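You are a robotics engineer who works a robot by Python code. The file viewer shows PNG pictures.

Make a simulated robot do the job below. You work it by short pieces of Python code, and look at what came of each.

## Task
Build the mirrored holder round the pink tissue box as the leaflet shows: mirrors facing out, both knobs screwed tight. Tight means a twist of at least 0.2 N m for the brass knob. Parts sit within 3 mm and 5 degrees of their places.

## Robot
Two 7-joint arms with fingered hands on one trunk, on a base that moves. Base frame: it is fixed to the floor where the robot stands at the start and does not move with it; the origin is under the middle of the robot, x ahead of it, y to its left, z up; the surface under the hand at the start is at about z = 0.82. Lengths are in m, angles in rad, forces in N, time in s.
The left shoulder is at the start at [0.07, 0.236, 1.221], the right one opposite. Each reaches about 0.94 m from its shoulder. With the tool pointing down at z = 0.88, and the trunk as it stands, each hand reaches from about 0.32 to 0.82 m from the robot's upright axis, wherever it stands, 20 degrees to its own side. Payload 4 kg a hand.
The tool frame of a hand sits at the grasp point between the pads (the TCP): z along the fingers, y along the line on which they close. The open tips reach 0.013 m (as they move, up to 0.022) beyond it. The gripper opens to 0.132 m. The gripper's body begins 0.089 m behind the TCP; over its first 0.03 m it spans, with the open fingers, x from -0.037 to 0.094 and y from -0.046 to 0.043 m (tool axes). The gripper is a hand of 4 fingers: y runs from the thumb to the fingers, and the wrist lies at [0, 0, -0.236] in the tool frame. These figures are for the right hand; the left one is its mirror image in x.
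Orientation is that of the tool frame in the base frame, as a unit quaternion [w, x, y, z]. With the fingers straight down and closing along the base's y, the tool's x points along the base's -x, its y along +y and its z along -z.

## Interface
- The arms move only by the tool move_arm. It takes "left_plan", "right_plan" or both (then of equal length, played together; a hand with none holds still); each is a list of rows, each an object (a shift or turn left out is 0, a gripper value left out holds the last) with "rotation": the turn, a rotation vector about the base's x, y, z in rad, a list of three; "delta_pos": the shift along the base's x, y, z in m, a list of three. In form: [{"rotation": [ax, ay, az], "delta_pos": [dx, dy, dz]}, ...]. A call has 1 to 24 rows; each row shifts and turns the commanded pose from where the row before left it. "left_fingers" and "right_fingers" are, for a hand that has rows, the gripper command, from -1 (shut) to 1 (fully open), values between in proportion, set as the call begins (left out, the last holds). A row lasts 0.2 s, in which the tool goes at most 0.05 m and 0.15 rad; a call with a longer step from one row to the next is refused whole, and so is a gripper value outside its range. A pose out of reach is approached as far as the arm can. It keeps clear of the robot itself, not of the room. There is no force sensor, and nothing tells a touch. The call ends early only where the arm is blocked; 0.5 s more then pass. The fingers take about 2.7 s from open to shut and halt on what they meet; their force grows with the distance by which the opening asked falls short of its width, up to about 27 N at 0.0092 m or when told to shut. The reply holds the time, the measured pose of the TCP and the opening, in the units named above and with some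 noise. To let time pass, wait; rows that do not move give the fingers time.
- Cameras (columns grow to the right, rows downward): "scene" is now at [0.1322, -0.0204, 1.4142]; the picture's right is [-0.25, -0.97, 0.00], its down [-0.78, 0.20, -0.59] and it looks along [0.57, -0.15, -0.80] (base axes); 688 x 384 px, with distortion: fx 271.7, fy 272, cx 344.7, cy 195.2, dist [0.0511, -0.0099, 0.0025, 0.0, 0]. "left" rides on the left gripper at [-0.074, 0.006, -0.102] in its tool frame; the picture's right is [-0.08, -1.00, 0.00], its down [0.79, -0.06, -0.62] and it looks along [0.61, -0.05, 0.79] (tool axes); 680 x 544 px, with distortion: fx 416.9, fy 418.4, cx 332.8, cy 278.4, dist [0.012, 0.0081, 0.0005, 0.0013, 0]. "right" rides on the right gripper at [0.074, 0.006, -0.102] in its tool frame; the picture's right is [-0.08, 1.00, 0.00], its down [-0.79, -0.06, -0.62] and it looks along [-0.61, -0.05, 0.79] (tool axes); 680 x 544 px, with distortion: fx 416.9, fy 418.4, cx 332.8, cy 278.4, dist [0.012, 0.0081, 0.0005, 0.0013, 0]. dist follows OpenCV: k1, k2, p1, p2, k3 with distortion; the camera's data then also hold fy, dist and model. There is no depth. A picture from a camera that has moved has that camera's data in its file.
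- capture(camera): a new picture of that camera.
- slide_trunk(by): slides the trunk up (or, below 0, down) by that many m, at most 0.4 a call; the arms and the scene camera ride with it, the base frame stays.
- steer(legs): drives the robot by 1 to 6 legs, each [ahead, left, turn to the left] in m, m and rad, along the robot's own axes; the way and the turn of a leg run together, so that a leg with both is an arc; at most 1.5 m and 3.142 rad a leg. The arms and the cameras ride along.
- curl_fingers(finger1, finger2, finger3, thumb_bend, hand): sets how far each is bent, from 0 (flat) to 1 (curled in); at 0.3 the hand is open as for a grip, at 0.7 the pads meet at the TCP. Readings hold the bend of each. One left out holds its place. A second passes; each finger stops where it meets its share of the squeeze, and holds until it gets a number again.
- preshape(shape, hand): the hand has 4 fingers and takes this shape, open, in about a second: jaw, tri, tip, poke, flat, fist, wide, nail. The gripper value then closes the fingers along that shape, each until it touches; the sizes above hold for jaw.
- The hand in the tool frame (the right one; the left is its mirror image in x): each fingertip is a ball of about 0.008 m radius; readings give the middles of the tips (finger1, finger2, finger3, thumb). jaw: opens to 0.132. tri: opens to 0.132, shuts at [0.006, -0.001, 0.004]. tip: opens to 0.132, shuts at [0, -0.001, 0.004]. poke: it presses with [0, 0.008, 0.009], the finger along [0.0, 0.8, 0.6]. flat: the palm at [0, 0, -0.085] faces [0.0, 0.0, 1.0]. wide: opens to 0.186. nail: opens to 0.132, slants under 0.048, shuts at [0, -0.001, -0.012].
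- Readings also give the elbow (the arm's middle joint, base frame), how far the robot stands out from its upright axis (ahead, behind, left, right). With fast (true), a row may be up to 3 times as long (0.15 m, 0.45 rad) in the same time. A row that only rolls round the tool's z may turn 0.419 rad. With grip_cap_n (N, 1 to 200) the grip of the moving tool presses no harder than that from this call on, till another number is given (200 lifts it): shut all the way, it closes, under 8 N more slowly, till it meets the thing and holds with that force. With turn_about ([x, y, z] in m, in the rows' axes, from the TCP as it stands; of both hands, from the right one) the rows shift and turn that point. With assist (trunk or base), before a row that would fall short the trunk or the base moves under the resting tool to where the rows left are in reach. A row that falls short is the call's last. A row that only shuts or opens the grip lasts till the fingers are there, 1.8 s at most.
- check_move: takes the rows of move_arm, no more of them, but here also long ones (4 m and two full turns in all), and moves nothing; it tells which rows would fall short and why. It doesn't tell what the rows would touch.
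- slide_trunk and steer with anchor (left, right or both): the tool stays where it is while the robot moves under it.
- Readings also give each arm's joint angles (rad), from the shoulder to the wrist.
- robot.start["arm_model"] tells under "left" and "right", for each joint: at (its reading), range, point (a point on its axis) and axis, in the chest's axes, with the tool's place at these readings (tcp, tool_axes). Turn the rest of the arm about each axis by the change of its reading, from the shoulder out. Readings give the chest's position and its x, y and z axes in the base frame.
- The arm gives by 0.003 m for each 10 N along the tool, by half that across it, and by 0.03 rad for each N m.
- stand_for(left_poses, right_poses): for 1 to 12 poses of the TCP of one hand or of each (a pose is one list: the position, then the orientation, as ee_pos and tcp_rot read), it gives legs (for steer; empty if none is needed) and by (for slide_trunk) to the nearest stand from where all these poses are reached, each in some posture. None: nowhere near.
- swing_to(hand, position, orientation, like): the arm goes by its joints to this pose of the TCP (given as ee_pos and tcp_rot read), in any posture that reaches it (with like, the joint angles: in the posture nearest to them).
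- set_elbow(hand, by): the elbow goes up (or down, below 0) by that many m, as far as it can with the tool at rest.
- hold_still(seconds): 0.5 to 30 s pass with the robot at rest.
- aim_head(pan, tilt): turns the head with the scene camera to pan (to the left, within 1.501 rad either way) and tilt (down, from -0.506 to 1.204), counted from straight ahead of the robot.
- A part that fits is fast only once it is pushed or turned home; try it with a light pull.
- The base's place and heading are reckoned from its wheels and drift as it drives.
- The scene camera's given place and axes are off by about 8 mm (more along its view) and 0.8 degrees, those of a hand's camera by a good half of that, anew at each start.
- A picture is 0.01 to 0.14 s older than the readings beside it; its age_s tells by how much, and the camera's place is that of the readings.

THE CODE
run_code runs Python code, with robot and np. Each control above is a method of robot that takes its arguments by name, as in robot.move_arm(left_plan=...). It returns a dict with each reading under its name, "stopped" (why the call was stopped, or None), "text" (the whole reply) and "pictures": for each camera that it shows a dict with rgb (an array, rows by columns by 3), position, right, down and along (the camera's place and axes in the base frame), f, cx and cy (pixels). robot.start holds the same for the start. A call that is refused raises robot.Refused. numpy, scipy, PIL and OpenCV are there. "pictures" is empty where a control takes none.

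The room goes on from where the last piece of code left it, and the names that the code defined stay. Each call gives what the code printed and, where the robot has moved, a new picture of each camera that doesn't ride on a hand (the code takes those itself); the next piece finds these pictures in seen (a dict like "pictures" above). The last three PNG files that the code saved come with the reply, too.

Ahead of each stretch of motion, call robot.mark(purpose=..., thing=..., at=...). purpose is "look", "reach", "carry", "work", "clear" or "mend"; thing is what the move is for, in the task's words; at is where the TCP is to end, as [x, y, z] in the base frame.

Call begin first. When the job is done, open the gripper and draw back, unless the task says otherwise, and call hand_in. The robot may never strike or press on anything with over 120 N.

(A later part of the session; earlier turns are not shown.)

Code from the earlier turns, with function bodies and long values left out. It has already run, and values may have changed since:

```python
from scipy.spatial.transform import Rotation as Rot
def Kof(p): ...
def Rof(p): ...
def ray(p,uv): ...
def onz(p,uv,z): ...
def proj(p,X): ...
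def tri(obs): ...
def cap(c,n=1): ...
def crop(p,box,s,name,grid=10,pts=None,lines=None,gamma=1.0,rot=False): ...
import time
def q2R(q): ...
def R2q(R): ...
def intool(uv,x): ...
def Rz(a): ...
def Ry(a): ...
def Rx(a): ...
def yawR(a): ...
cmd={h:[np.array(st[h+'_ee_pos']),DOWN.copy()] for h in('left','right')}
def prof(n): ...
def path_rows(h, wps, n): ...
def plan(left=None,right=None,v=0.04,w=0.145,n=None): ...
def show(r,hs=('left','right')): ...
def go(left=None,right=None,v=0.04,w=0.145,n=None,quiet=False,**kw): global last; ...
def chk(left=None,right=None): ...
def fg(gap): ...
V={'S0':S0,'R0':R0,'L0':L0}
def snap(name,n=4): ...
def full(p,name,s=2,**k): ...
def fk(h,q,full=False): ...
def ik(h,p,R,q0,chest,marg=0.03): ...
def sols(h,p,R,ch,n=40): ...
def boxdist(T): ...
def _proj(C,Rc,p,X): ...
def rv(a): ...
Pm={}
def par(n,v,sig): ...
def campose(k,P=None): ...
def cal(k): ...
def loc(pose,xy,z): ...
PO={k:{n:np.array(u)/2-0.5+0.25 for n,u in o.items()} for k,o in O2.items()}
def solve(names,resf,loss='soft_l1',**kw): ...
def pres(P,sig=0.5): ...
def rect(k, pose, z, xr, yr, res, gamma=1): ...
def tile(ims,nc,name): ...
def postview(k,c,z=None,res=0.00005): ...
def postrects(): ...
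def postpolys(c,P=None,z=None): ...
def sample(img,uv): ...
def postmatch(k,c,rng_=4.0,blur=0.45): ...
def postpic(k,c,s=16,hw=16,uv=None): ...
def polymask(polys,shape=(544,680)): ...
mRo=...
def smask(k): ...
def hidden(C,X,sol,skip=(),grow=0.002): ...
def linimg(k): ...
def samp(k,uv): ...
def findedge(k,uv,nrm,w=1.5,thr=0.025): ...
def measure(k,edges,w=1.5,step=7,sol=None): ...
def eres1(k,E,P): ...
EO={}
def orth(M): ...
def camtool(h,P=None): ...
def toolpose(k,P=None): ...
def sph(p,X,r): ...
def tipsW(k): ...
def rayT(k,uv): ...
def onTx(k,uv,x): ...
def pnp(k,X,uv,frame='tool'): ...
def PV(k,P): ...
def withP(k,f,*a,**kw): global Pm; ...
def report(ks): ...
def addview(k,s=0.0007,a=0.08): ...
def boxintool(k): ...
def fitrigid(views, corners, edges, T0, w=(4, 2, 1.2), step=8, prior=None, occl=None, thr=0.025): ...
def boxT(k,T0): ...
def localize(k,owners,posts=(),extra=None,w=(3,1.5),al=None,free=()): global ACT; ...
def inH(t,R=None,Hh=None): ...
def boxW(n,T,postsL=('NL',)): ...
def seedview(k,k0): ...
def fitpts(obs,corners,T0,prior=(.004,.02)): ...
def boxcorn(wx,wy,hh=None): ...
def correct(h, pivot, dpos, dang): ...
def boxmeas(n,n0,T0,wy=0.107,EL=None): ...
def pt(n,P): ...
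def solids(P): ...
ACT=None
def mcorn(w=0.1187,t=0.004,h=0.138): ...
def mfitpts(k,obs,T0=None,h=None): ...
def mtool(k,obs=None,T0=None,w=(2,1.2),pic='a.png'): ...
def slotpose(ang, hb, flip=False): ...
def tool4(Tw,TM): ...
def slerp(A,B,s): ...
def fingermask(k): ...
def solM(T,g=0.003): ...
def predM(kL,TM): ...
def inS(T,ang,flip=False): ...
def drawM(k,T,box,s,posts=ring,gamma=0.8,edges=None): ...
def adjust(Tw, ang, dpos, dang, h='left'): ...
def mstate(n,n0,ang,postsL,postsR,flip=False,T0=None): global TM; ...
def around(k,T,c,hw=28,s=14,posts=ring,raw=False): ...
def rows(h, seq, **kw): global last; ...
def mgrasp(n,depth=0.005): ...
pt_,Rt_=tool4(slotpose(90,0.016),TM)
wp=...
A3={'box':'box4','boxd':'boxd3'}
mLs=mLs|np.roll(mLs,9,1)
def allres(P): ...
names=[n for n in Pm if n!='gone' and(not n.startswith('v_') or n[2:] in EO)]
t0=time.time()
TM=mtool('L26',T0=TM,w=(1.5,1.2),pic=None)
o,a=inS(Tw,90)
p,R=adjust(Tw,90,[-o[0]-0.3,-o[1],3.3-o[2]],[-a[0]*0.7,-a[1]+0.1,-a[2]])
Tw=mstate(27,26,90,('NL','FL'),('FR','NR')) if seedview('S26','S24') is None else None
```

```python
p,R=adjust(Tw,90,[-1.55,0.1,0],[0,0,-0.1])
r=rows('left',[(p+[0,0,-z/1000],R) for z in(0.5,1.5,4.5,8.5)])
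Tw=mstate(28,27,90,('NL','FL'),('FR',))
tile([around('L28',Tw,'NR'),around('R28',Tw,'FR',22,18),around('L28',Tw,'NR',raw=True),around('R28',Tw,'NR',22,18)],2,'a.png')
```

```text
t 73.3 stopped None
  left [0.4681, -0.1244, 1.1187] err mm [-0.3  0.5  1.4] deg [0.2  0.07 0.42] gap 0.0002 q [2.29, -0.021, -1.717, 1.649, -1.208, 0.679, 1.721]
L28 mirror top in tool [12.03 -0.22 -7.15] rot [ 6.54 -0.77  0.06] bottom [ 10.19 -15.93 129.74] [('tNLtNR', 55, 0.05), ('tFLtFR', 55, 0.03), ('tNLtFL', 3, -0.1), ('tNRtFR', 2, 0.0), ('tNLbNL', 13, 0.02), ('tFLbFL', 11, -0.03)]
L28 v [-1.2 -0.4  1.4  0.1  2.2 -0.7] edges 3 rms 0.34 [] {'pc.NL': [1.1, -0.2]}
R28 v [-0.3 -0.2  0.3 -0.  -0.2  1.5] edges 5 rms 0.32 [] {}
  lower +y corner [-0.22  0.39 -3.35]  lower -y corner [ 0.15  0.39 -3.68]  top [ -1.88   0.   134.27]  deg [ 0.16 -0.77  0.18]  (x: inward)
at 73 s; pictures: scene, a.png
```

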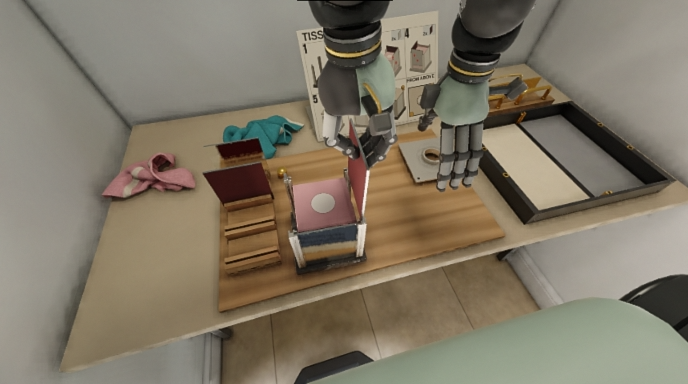

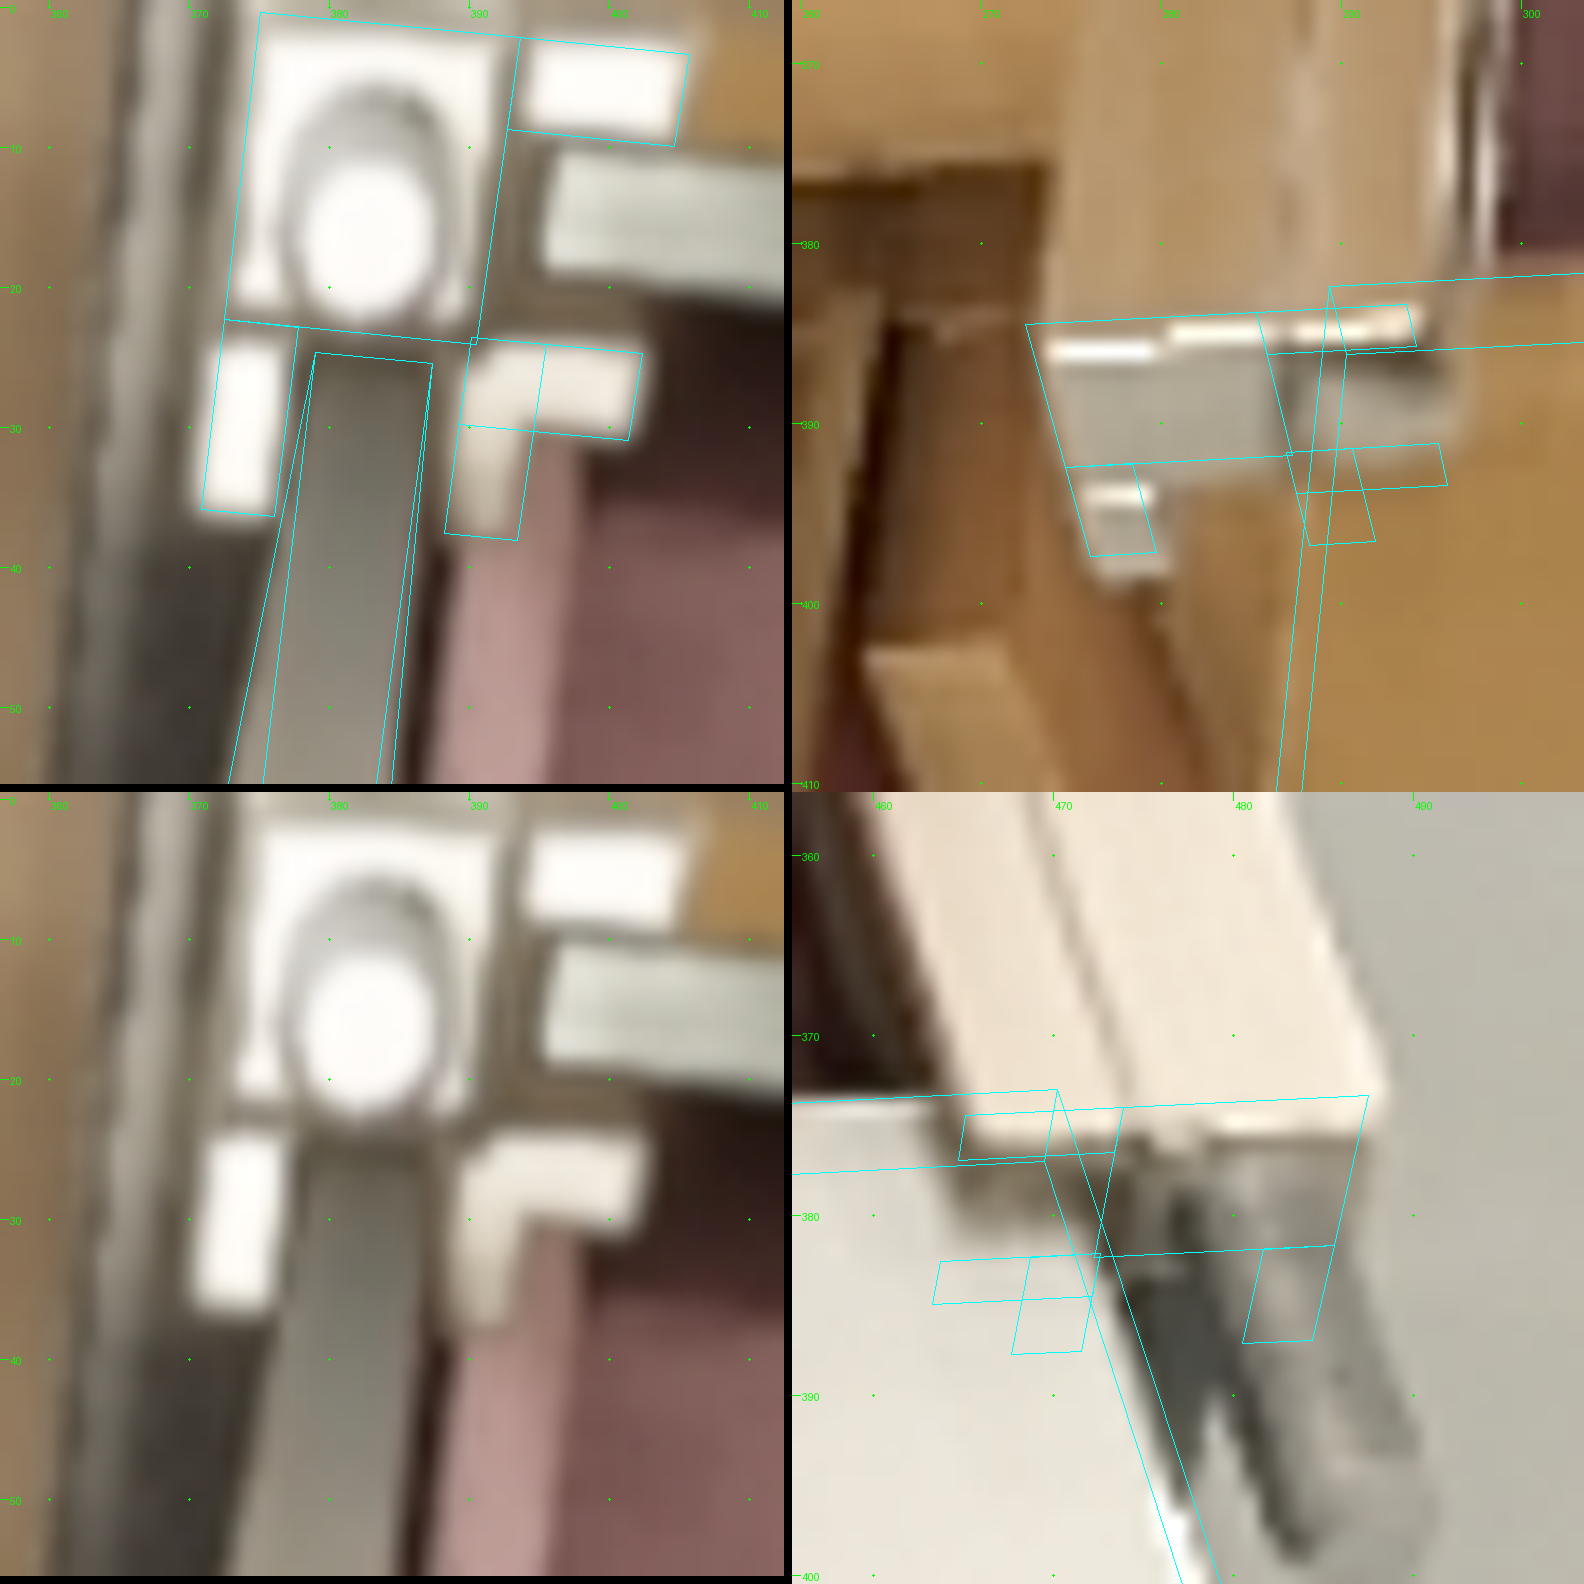

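```python
p,R=adjust(Tw,90,[0,-0.1,0],[0,0.35,-0.1]); inn=slotpose(90,0)[1]@[1,0,0]
r=go(left=[(p+0.0003*inn+[0,0,-0.015],R),(p+0.001*inn+[0,0,-0.1245],R)],v=0.018)
for k in('L29','R29'): snap(k); addview(k)
TM2=mtool('L29',T0=TM,w=(4,2,1.2),pic=None); inS(predM('L29',TM2),90)
full(V['L29'],'a.png'); crop(V['R29'],(240,220,520,544),3,'b.png',grid=0)
```

```text
t 76.2 stopped None
  left [0.468, -0.121, 0.9946] err mm [-0.6  2.1  1.8] deg [0.21 0.28 0.39] gap 0.001 q [2.066, -0.033, -1.82, 1.765, -1.093, 0.403, 1.798]
L29 mirror top in tool [11.65 -0.3  -7.94] rot [ 7.14 -0.94  0.2 ] bottom [  9.43 -17.42 128.77] [('tNLtNR', 37, 0.37), ('tFLtFR', 57, -0.34), ('tNLtFL', 3, 0.08), ('tNRtFR', 2, -0.03), ('tNLbNL', 6, -0.18), ('tFLbFL', 15, 0.11), ('bNLbFL', 1, 0.04)]
  lower +y corner [   3.59    2.21 -127.28]  lower -y corner [   3.65    2.21 -128.31]  top [1.65 1.   9.99]  deg [ 0.5  -0.82  0.03]  (x: inward)
at 76 s; pictures: scene, a.png, b.png
```

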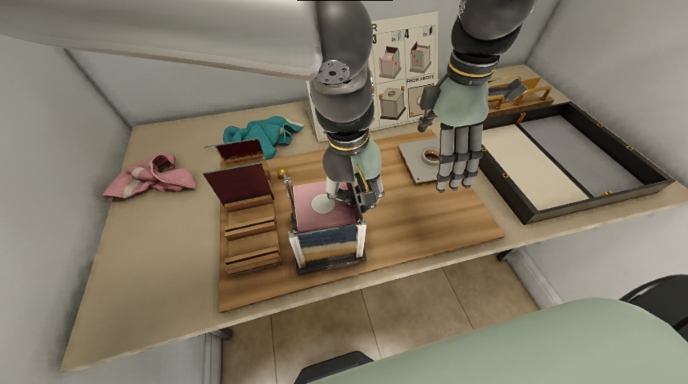

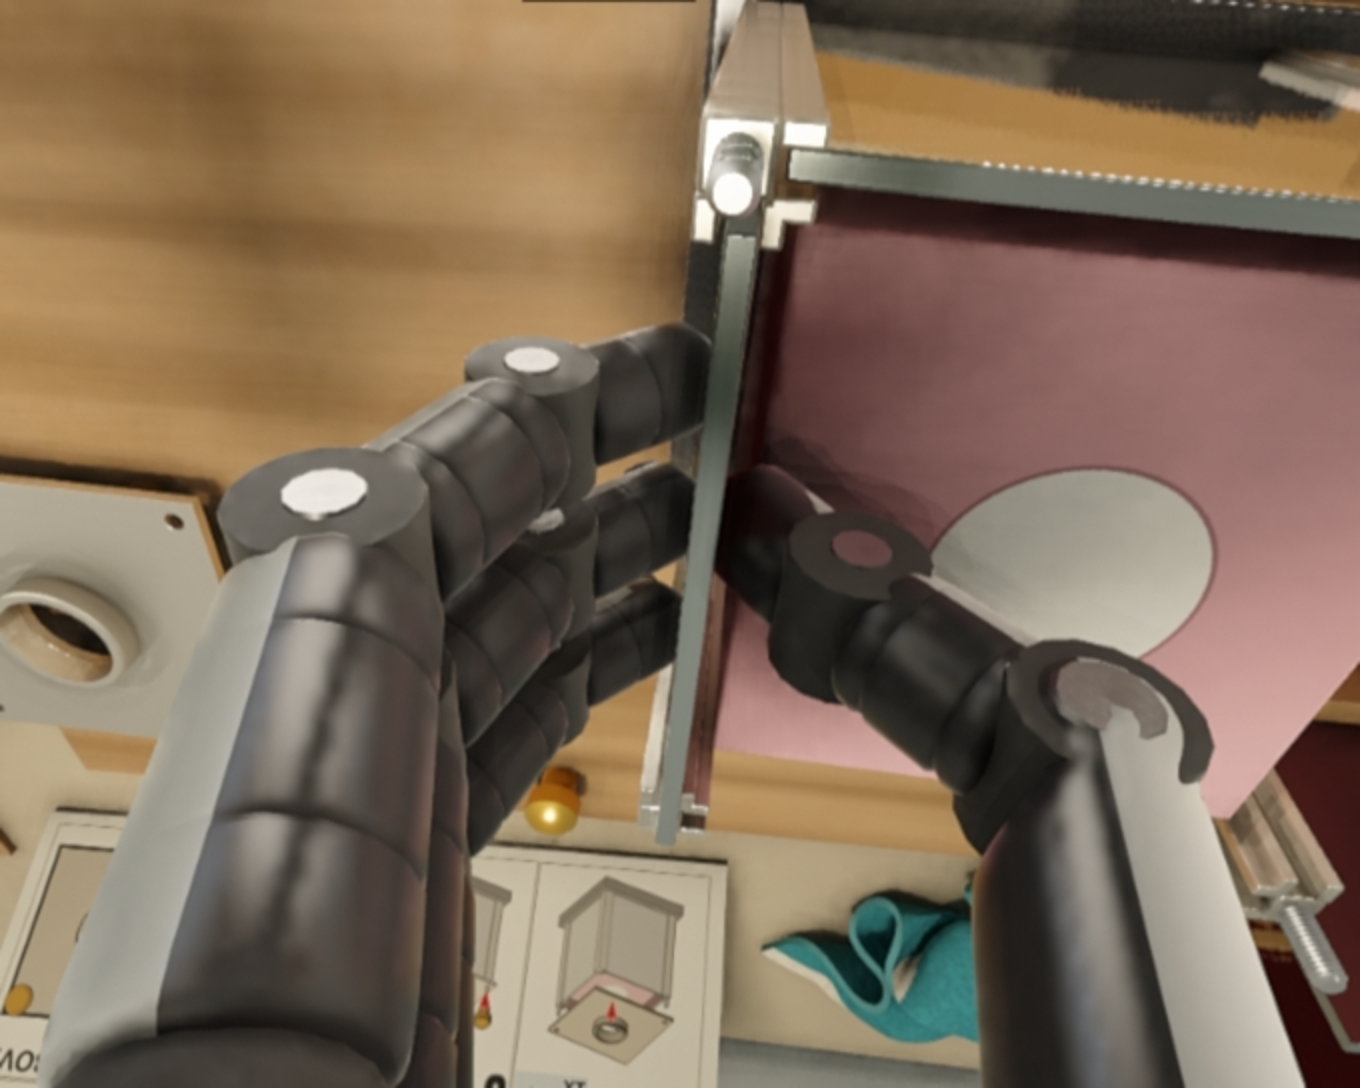

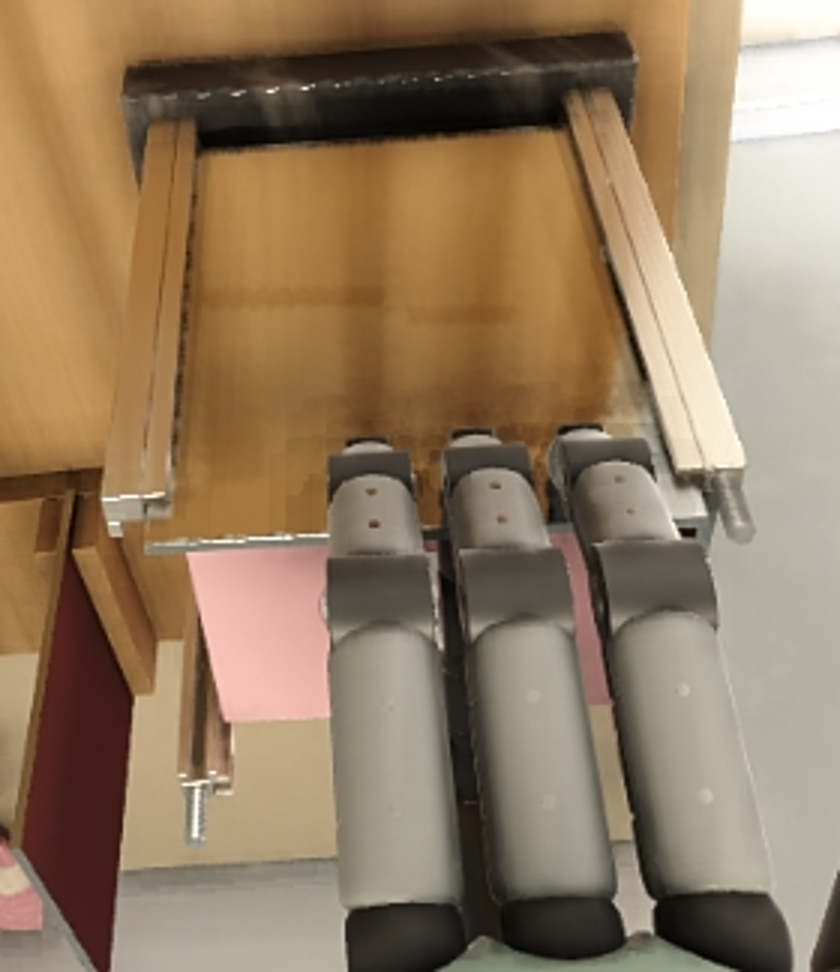

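```python
robot.mark(purpose='clear',thing='mirror (right side)',at=(cmd['left'][0]+[0,0,0.04]).tolist())
r=go(left=tuple(cmd['left']),n=1,left_fingers=fg(0.012))
g,Rg=mgrasp('M3',0.004); g=g+[0.0015,0,0]; p,R=cmd['left']
robot.mark(purpose='reach',thing='mirror (far side)',at=g.tolist())
wp=[(p+[0,0.002,0.03],R),((0.485,-0.08,1.04),slerp(R,Rg,0.15)),((0.58,0.07,1.04),slerp(R,Rg,0.85)),(g+[0,0,0.032],Rg),(g,Rg)]
chk(left=wp)
r=go(left=wp,v=0.035,left_fingers=fg(0.024))
for k in('L30','R30','S30'): snap(k); addview(k)
full(V['L30'],'a.png'); crop(V['R30'],(240,220,520,544),3,'b.png',grid=0)
tile([crop(V['L30'],(330,5,410,140),8,'tmp.jpg',gamma=0.7),crop(V['L30'],(300,310,380,445),8,'tmp.jpg',gamma=0.7)],2,'c.png')
```

```text
t 77.5 stopped None
  left [0.468, -0.1209, 0.9951] err mm [-0.6  2.2  2.3] deg [0.21 0.28 0.39] gap 0.0123 q [2.068, -0.033, -1.82, 1.765, -1.093, 0.403, 1.798]
every row is in reach
left fingertips at the last pose, as now bent (base frame): [[0.611, 0.143, 0.976], [0.61, 0.12, 0.976], [0.611, 0.097, 0.976], [0.639, 0.12, 0.978]]
t 81.3 stopped None
  left [0.6237, 0.1196, 0.9814] err mm [-0.9  1.1  3. ] deg [0.16 0.16 0.07] gap 0.0254 q [2.124, 0.307, -2.208, 1.597, -1.101, 0.511, -0.332]
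at 81 s; pictures: scene, a.png, b.png, c.png
```

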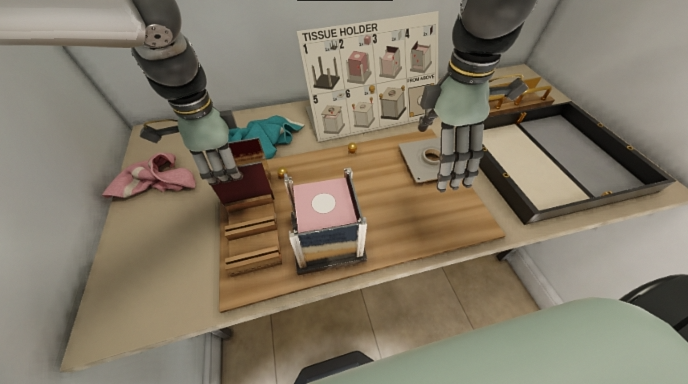

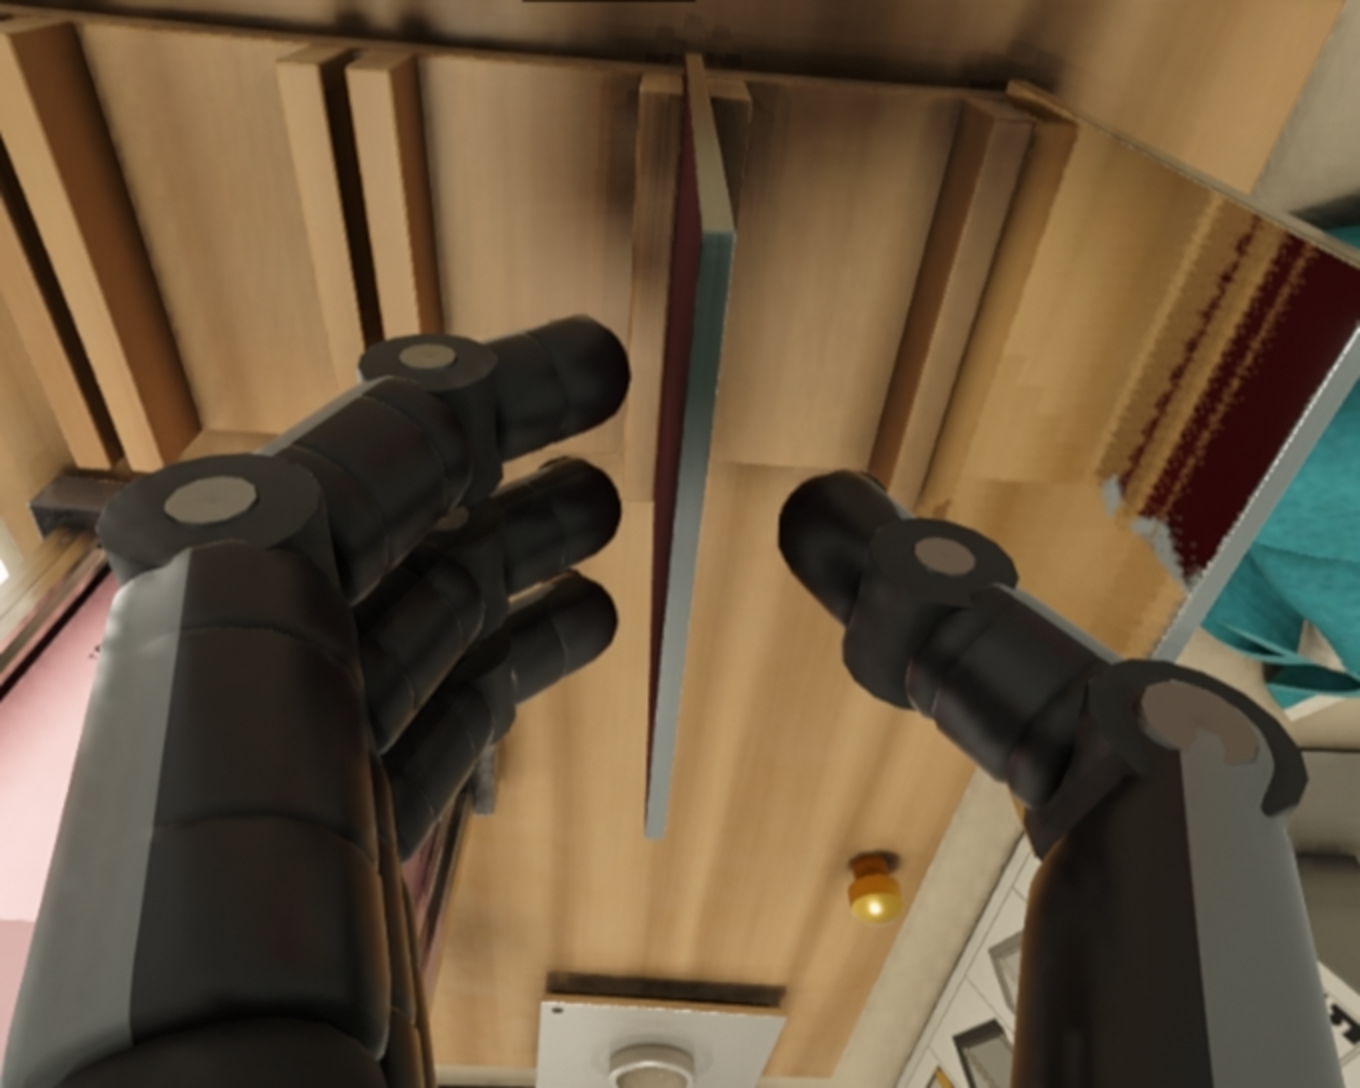

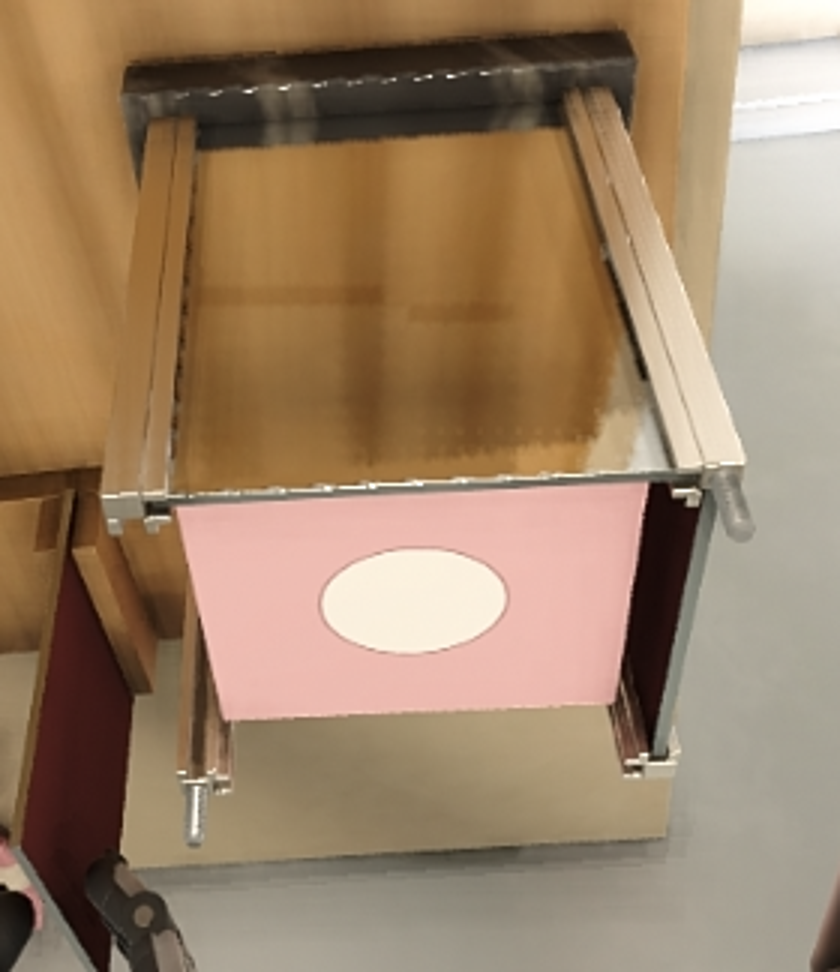

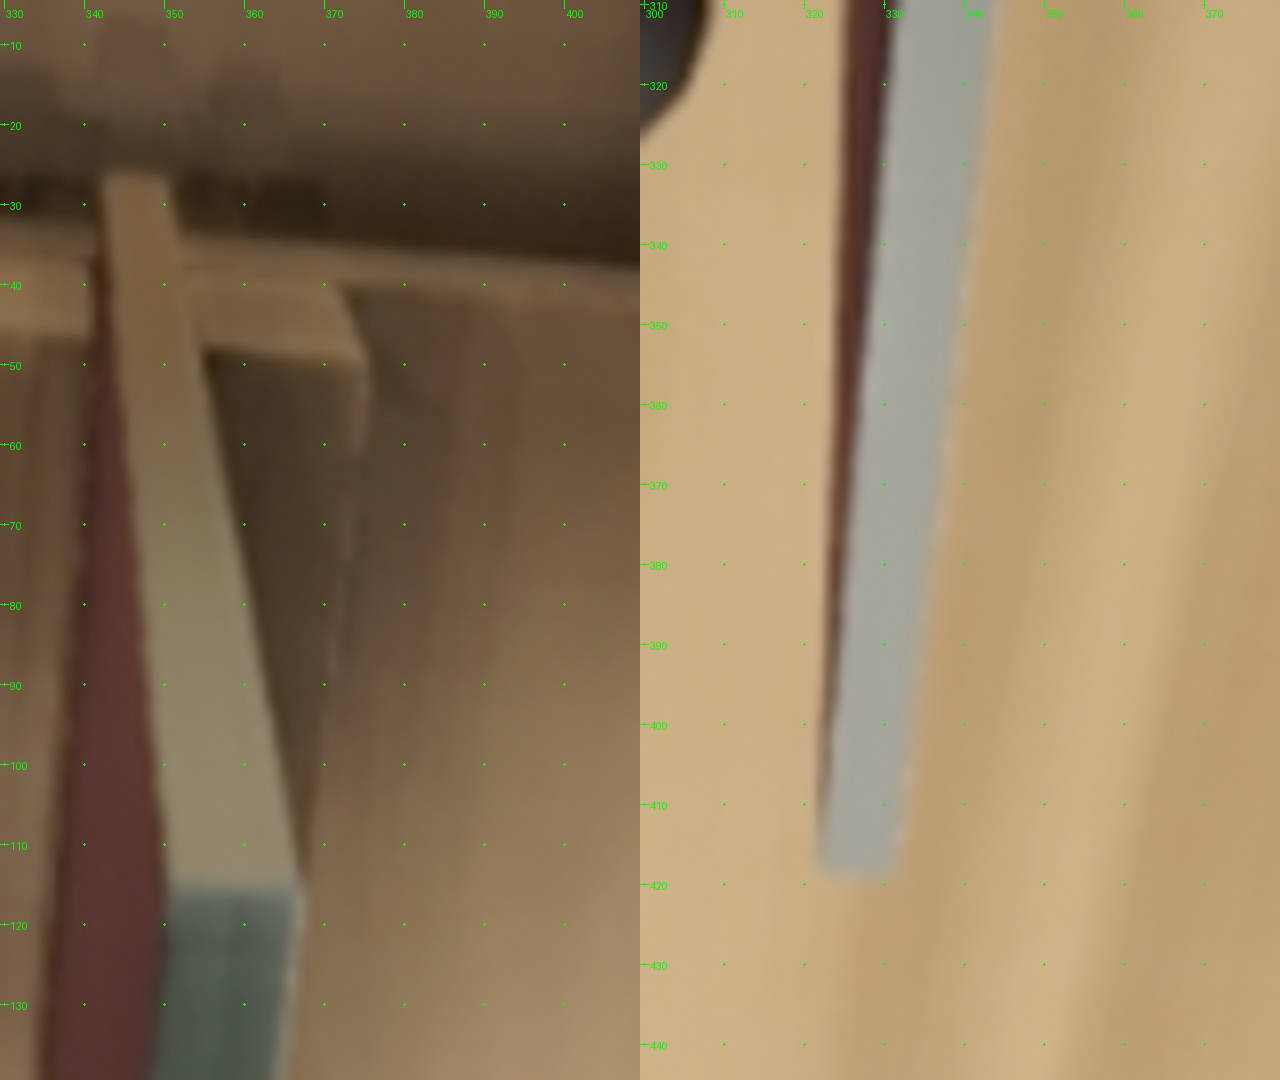

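```python
TM=mtool('L30',{'tNL':(350.3,115.5),'tFL':(367.8,116),'tNR':(321.7,418.7),'tFR':(331.5,419.3),'bNL':(342.3,26),'bFL':(350.7,26.5)},pic=None)
p,R=cmd['left']
r=rows('left',[(p+[-0.0015,0,0],R)]*7,left_fingers=-1,grip_cap_n=20)
print(r['left_fingertips'])
robot.mark(purpose='carry',thing='mirror (far side)',at=[0.55,-0.05,0.993])
assert r['left_finger_gap']<0.003
p,R=cmd['left']
r=go(left=(p+[0,0,0.035],R),v=0.012); print(r['left_fingertips'])
snap('L31'); addview('L31')
tile([crop(V['L31'],(330,5,410,140),8,'tmp.jpg',gamma=0.7),crop(V['L31'],(300,310,380,445),8,'tmp.jpg',gamma=0.7)],2,'c.png')
```

```text
L30 mirror top in tool [12.58  1.91 -5.21] rot [ 0.14 -0.06  0.11] bottom [ 12.44   1.57 132.59] [('tNLtNR', 55, 0.31), ('tFLtFR', 54, -0.31), ('tNLtFL', 3, 0.14), ('tNRtFR', 1, -0.05), ('tNLbNL', 17, -0.24), ('tFLbFL', 18, 0.28), ('bNLbFL', 1, 0.07)]
t 83.0 stopped None
  left [0.6229, 0.1193, 0.9794] err mm [-0.2  0.8  1. ] deg [0.08 0.24 0.07] gap 0.0016 q [2.126, 0.309, -2.206, 1.604, -1.103, 0.51, -0.326]
[[-0.023, 0.0062, 0.0038], [0.0004, 0.0052, 0.0055], [0.0227, 0.0059, 0.0051], [0.0001, -0.0103, 0.0032]]
t 84.8 stopped None
  left [0.6221, 0.1192, 1.0153] err mm [-1.   0.7  1.9] deg [0.16 0.16 0.07] gap 0.0014 q [2.182, 0.307, -2.187, 1.592, -1.15, 0.569, -0.347]
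[[-0.0232, 0.0069, 0.0045], [0.0004, 0.0052, 0.0055], [0.0227, 0.0059, 0.0051], [0.0001, -0.0103, 0.0032]]
at 85 s; pictures: scene, c.png
```

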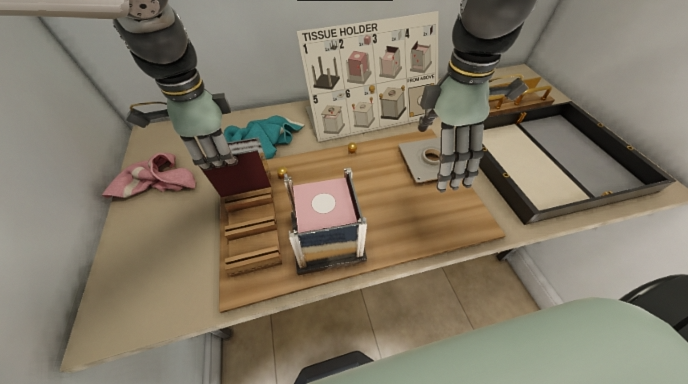

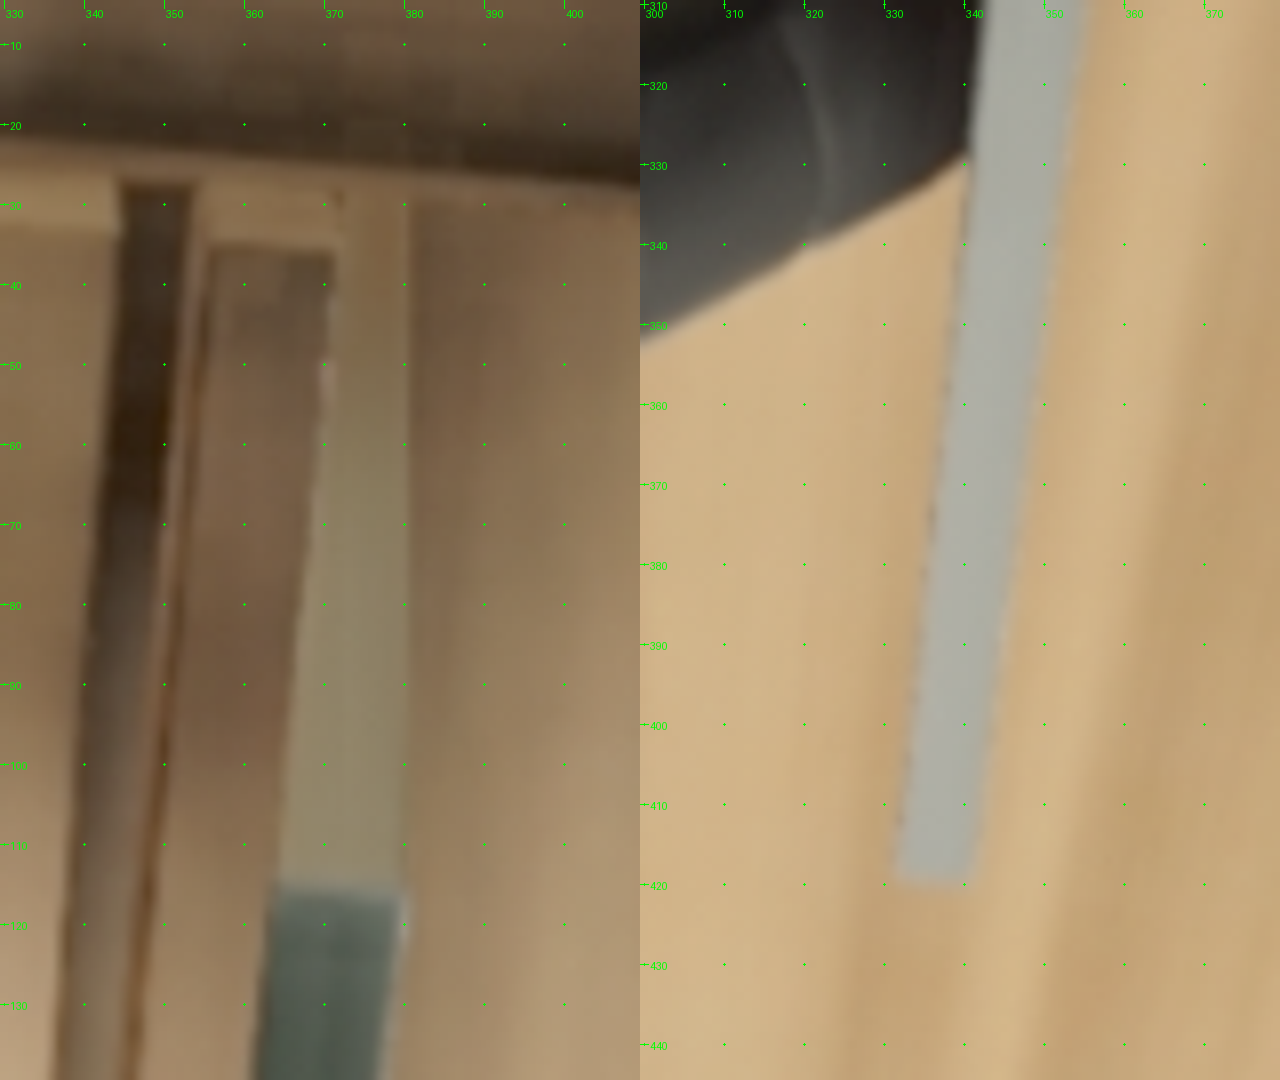

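```python
TM=mtool('L31',{'tNL':(363.7,115.3),'tFL':(380.7,116.8),'tNR':(331.3,419.7),'tFR':(341.3,420.5),'bNL':(372.7,25),'bFL':(381,25.8)},pic=None)
TMp=(TM[0],Rx(1.0)@TM[1])
pt_,Rt_=tool4(slotpose(180,0.016,True),TMp); print(pt_)
p,R=cmd['left']
wp=[((0.612,0.118,1.10),slerp(R,Rt_,0.3)),((0.59,0.112,1.143),slerp(R,Rt_,0.6)),((0.565,0.06,1.15),slerp(R,Rt_,0.9)),(pt_+[0.002,0.03,0.007],Rt_),(pt_,Rt_)]
chk(left=wp)
r=go(left=wp,v=0.035)
for k in('L32','R32','S32'): snap(k); addview(k)
full(V['L32'],'b.png'); crop(V['R32'],(240,350,400,544),6,'c.png')
TM=mtool('L32',T0=TMp,w=(3,1.5,1.2))
```

```text
L31 mirror top in tool [12.03 -1.41 -6.12] rot [ 5.04 -0.43 -0.47] bottom [ 10.95 -13.51 131.14] [('tNLtNR', 57, 0.48), ('tFLtFR', 60, -0.27), ('tNLtFL', 3, 0.05), ('tNRtFR', 1, -0.05), ('tNLbNL', 18, -0.32), ('tFLbFL', 16, 0.11), ('bNLbFL', 1, 0.04)]
[ 0.5479 -0.0508  1.1403]
every row is in reach
left fingertips at the last pose, as now bent (base frame): [[0.542, -0.026, 1.138], [0.54, -0.049, 1.138], [0.539, -0.072, 1.138], [0.556, -0.05, 1.138]]
t 87.8 stopped None
  left [0.5448, -0.0486, 1.1429] err mm [-3.1  2.2  2.6] deg [-0.08 -0.04  0.31] gap 0.0008 q [2.403, -0.08, -2.079, 1.374, -1.213, 1.023, -0.246]
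L32 mirror top in tool [12.86 -1.56 -4.26] rot [ 6.11 -0.75 -0.45] bottom [ 11.01 -16.21 132.75] [('tNLtNR', 56, 0.22), ('tFLtFR', 54, -0.18), ('tNLtFL', 3, 0.0), ('tNLbNL', 17, -0.25), ('tFLbFL', 18, 0.09), ('bNLbFL', 1, 0.03)]
at 88 s; pictures: scene, b.png, c.png, a.png
```

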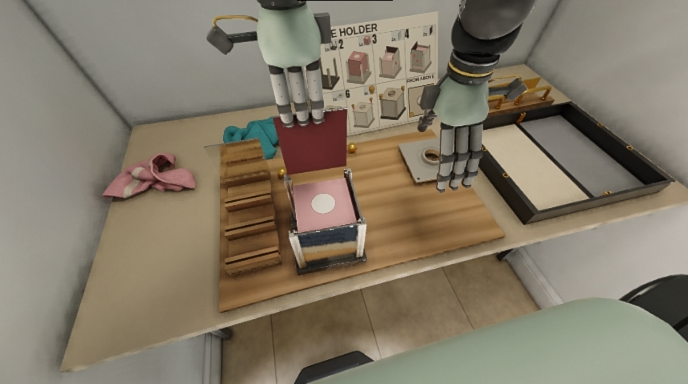

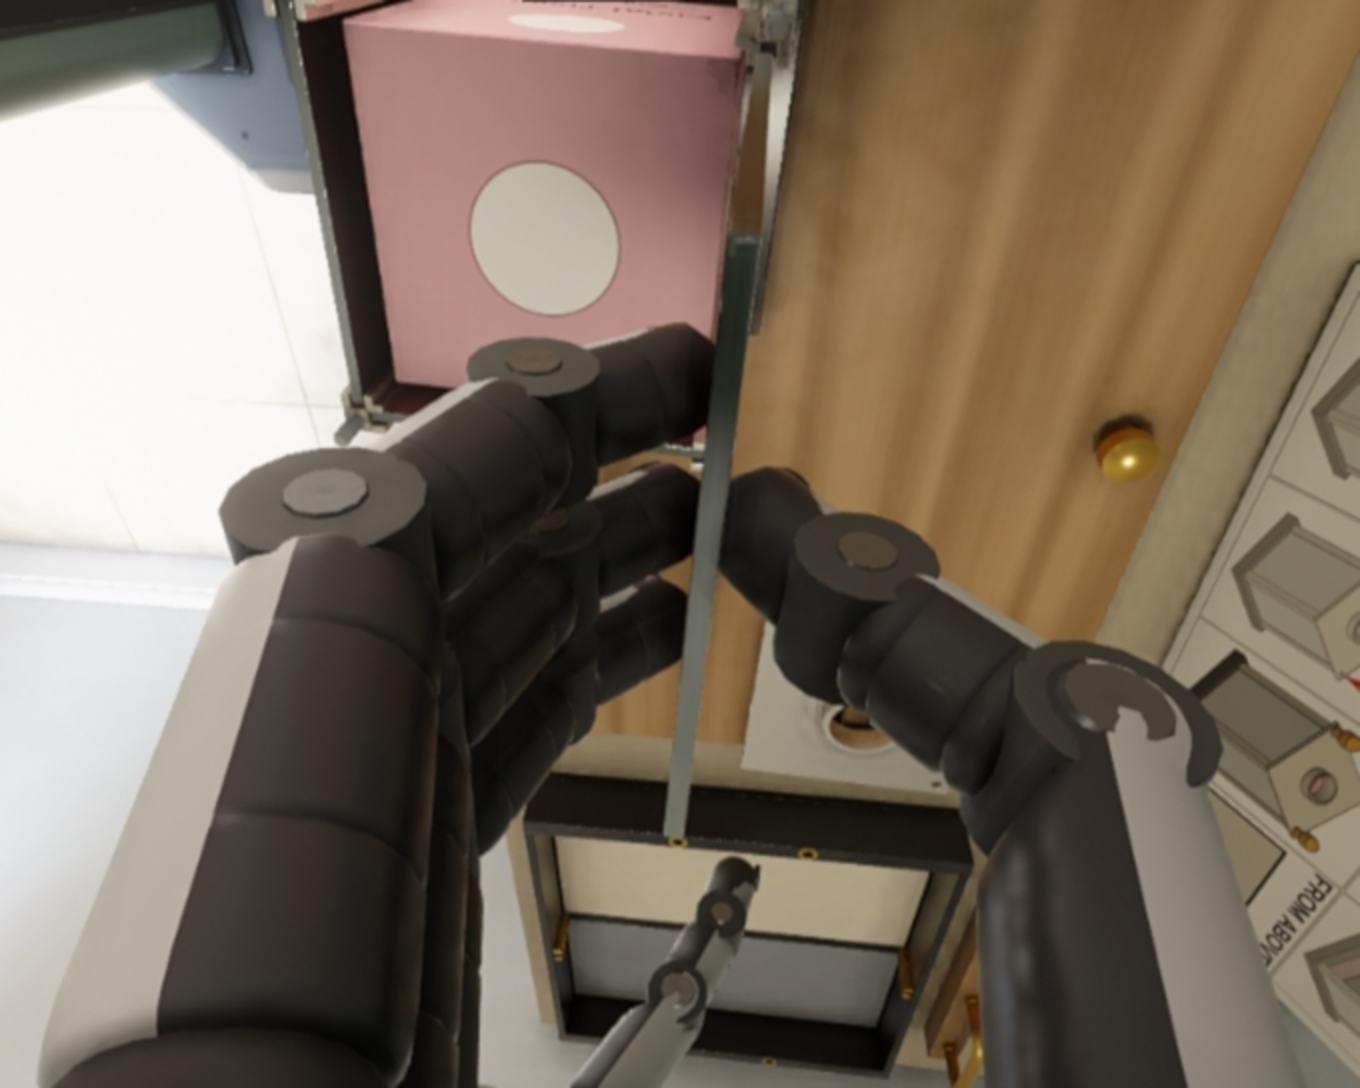

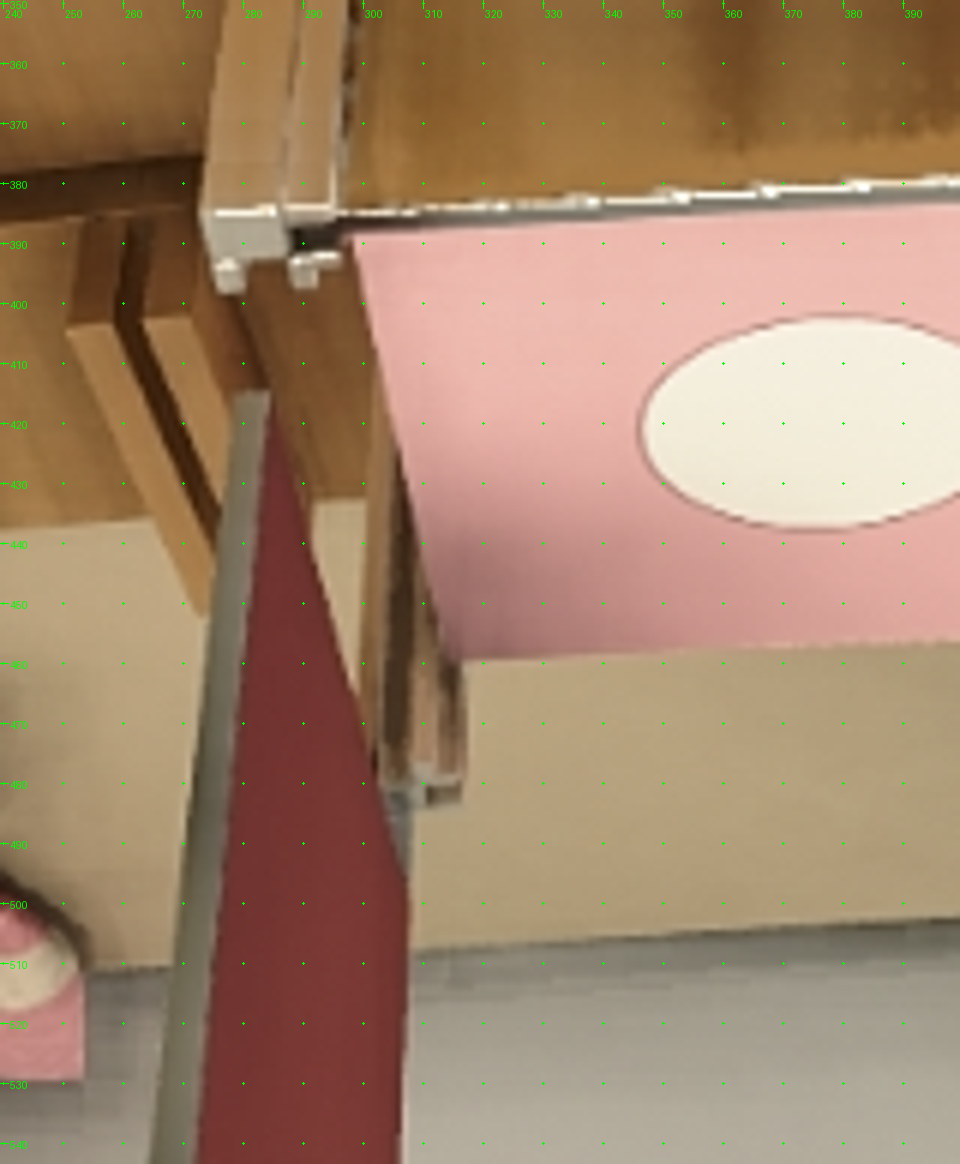

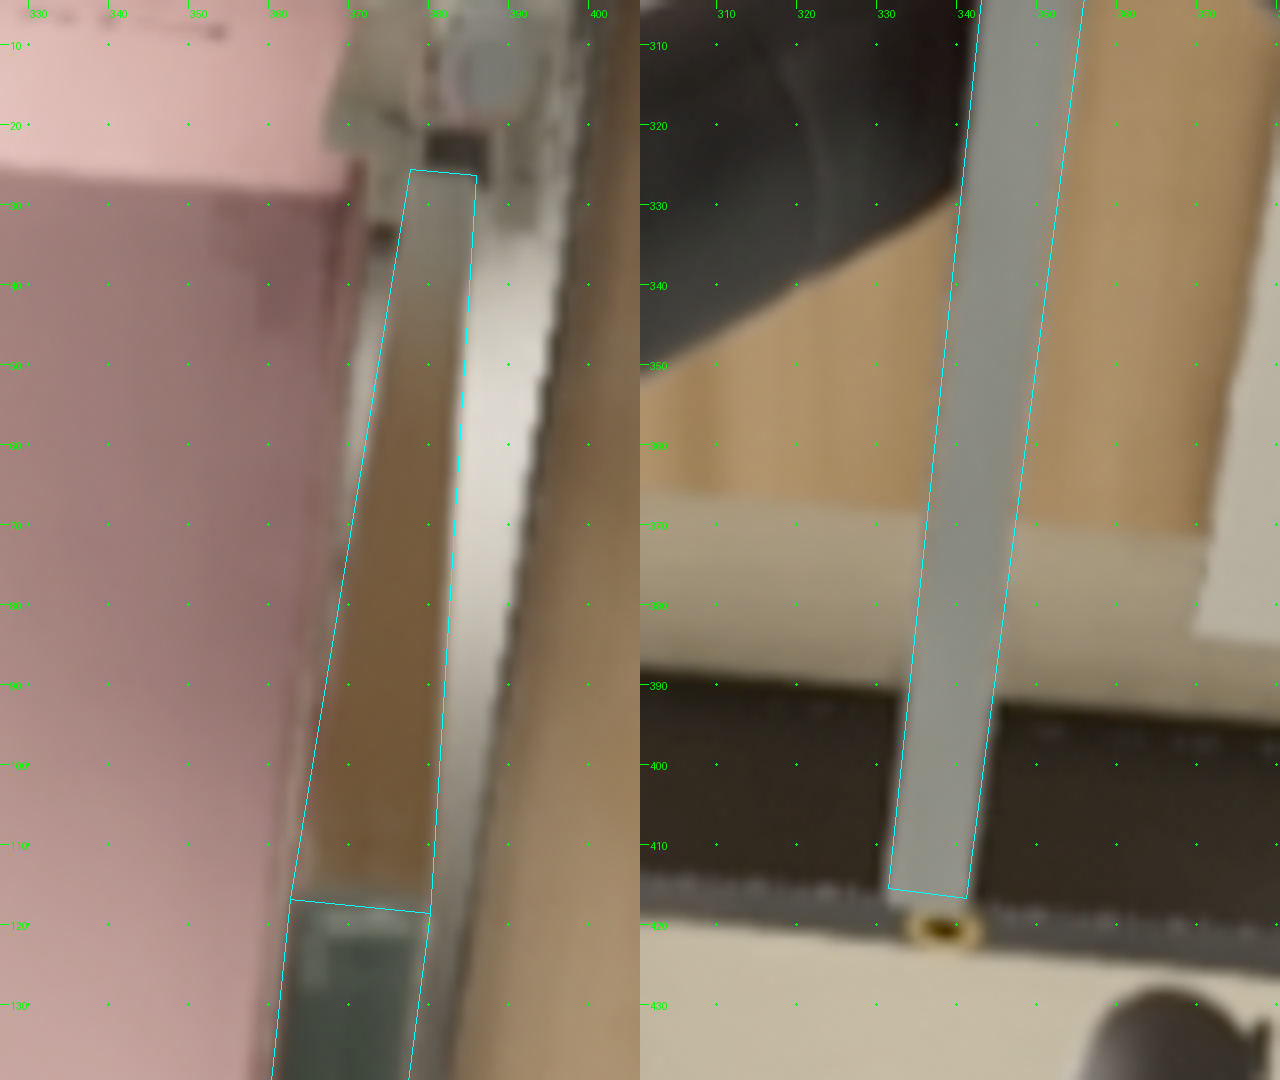

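```python
TM=mtool('L32',{'tNL':(362.8,116.8),'tFL':(380.2,118.3),'tNR':(331.3,417.8),'tFR':(341.3,418.8),'bNL':(377.7,25.5),'bFL':(386,26.2)},w=(1.0,),pic=None)
def pin(k,c,uv):
    # turn the view slightly so that post c falls exactly on uv
    p=cal(k); a=pt('pc.'+c,Pm)-p['position']; a/=np.linalg.norm(a); b=ray(p,np.array(uv,float))
    dR=rv(np.cross(b,a)); Pm['v_'+k]=np.r_[Pm['v_'+k][:3],Rot.from_matrix(dR@rv(Pm['v_'+k][3:])).as_rotvec()]
    print(k,'pinned by px',np.round(np.array(uv)-proj(p,pt('pc.'+c,Pm)),2))
V['L32']['mask']=mLs; V['R32']['mask']=mRo
Tw=predM('L32',TM)
PO['L32']={'pc.FL':np.array([384.5,14.2]),'stud.NR':np.array([170.5,218.5])}
localize('L32',['box'],(),solM(Tw),w=(5,3,1.3),al=A3); pin('L32','FL',PO['L32']['pc.FL'])
Tw=predM('L32',TM); inS(Tw,180,True)
seedview('R32','R26'); localize('R32',['base','lid'],('FR','NL'),solM(Tw),w=(3,1.3),al=A3); pin('R32','FR',PO['R32']['pc.FR'])
tile([around('L32',Tw,'FL'),drawM('R32',Tw,(255,372,311,428),14),around('L32',Tw,'FL',raw=True),drawM('R32',Tw,(280,460,336,516),14)],2,'a.png')
```

```text
L32 mirror top in tool [12.49 -1.41 -5.61] rot [ 6.11 -0.65 -0.46] bottom [ 10.87 -16.06 131.4 ] [('tNLtNR', 52, 0.31), ('tFLtFR', 52, -0.23), ('tNLtFL', 3, 0.02), ('tNRtFR', 1, -0.04), ('tNLbNL', 15, -0.22), ('tFLbFL', 18, 0.11), ('bNLbFL', 1, 0.04)]
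L32 v [ 0.3  1.2  0.7  0.9 -2.1 -0.6] edges 2 rms 0.37 [] {}
L32 pinned by px [-0.04  0.11]
  lower +y corner [-0.17 -1.55 17.21]  lower -y corner [ 0.65 -1.55 17.46]  top [  0.59  -1.26 155.14]  deg [-0.12  0.15  0.4 ]  (x: inward)
R32 v [ 0.2 -0.3 -0.1  0.4  1.1  1. ] edges 5 rms 0.35 [] {}
R32 pinned by px [0.17 0.21]
at 88 s; pictures: a.png
```

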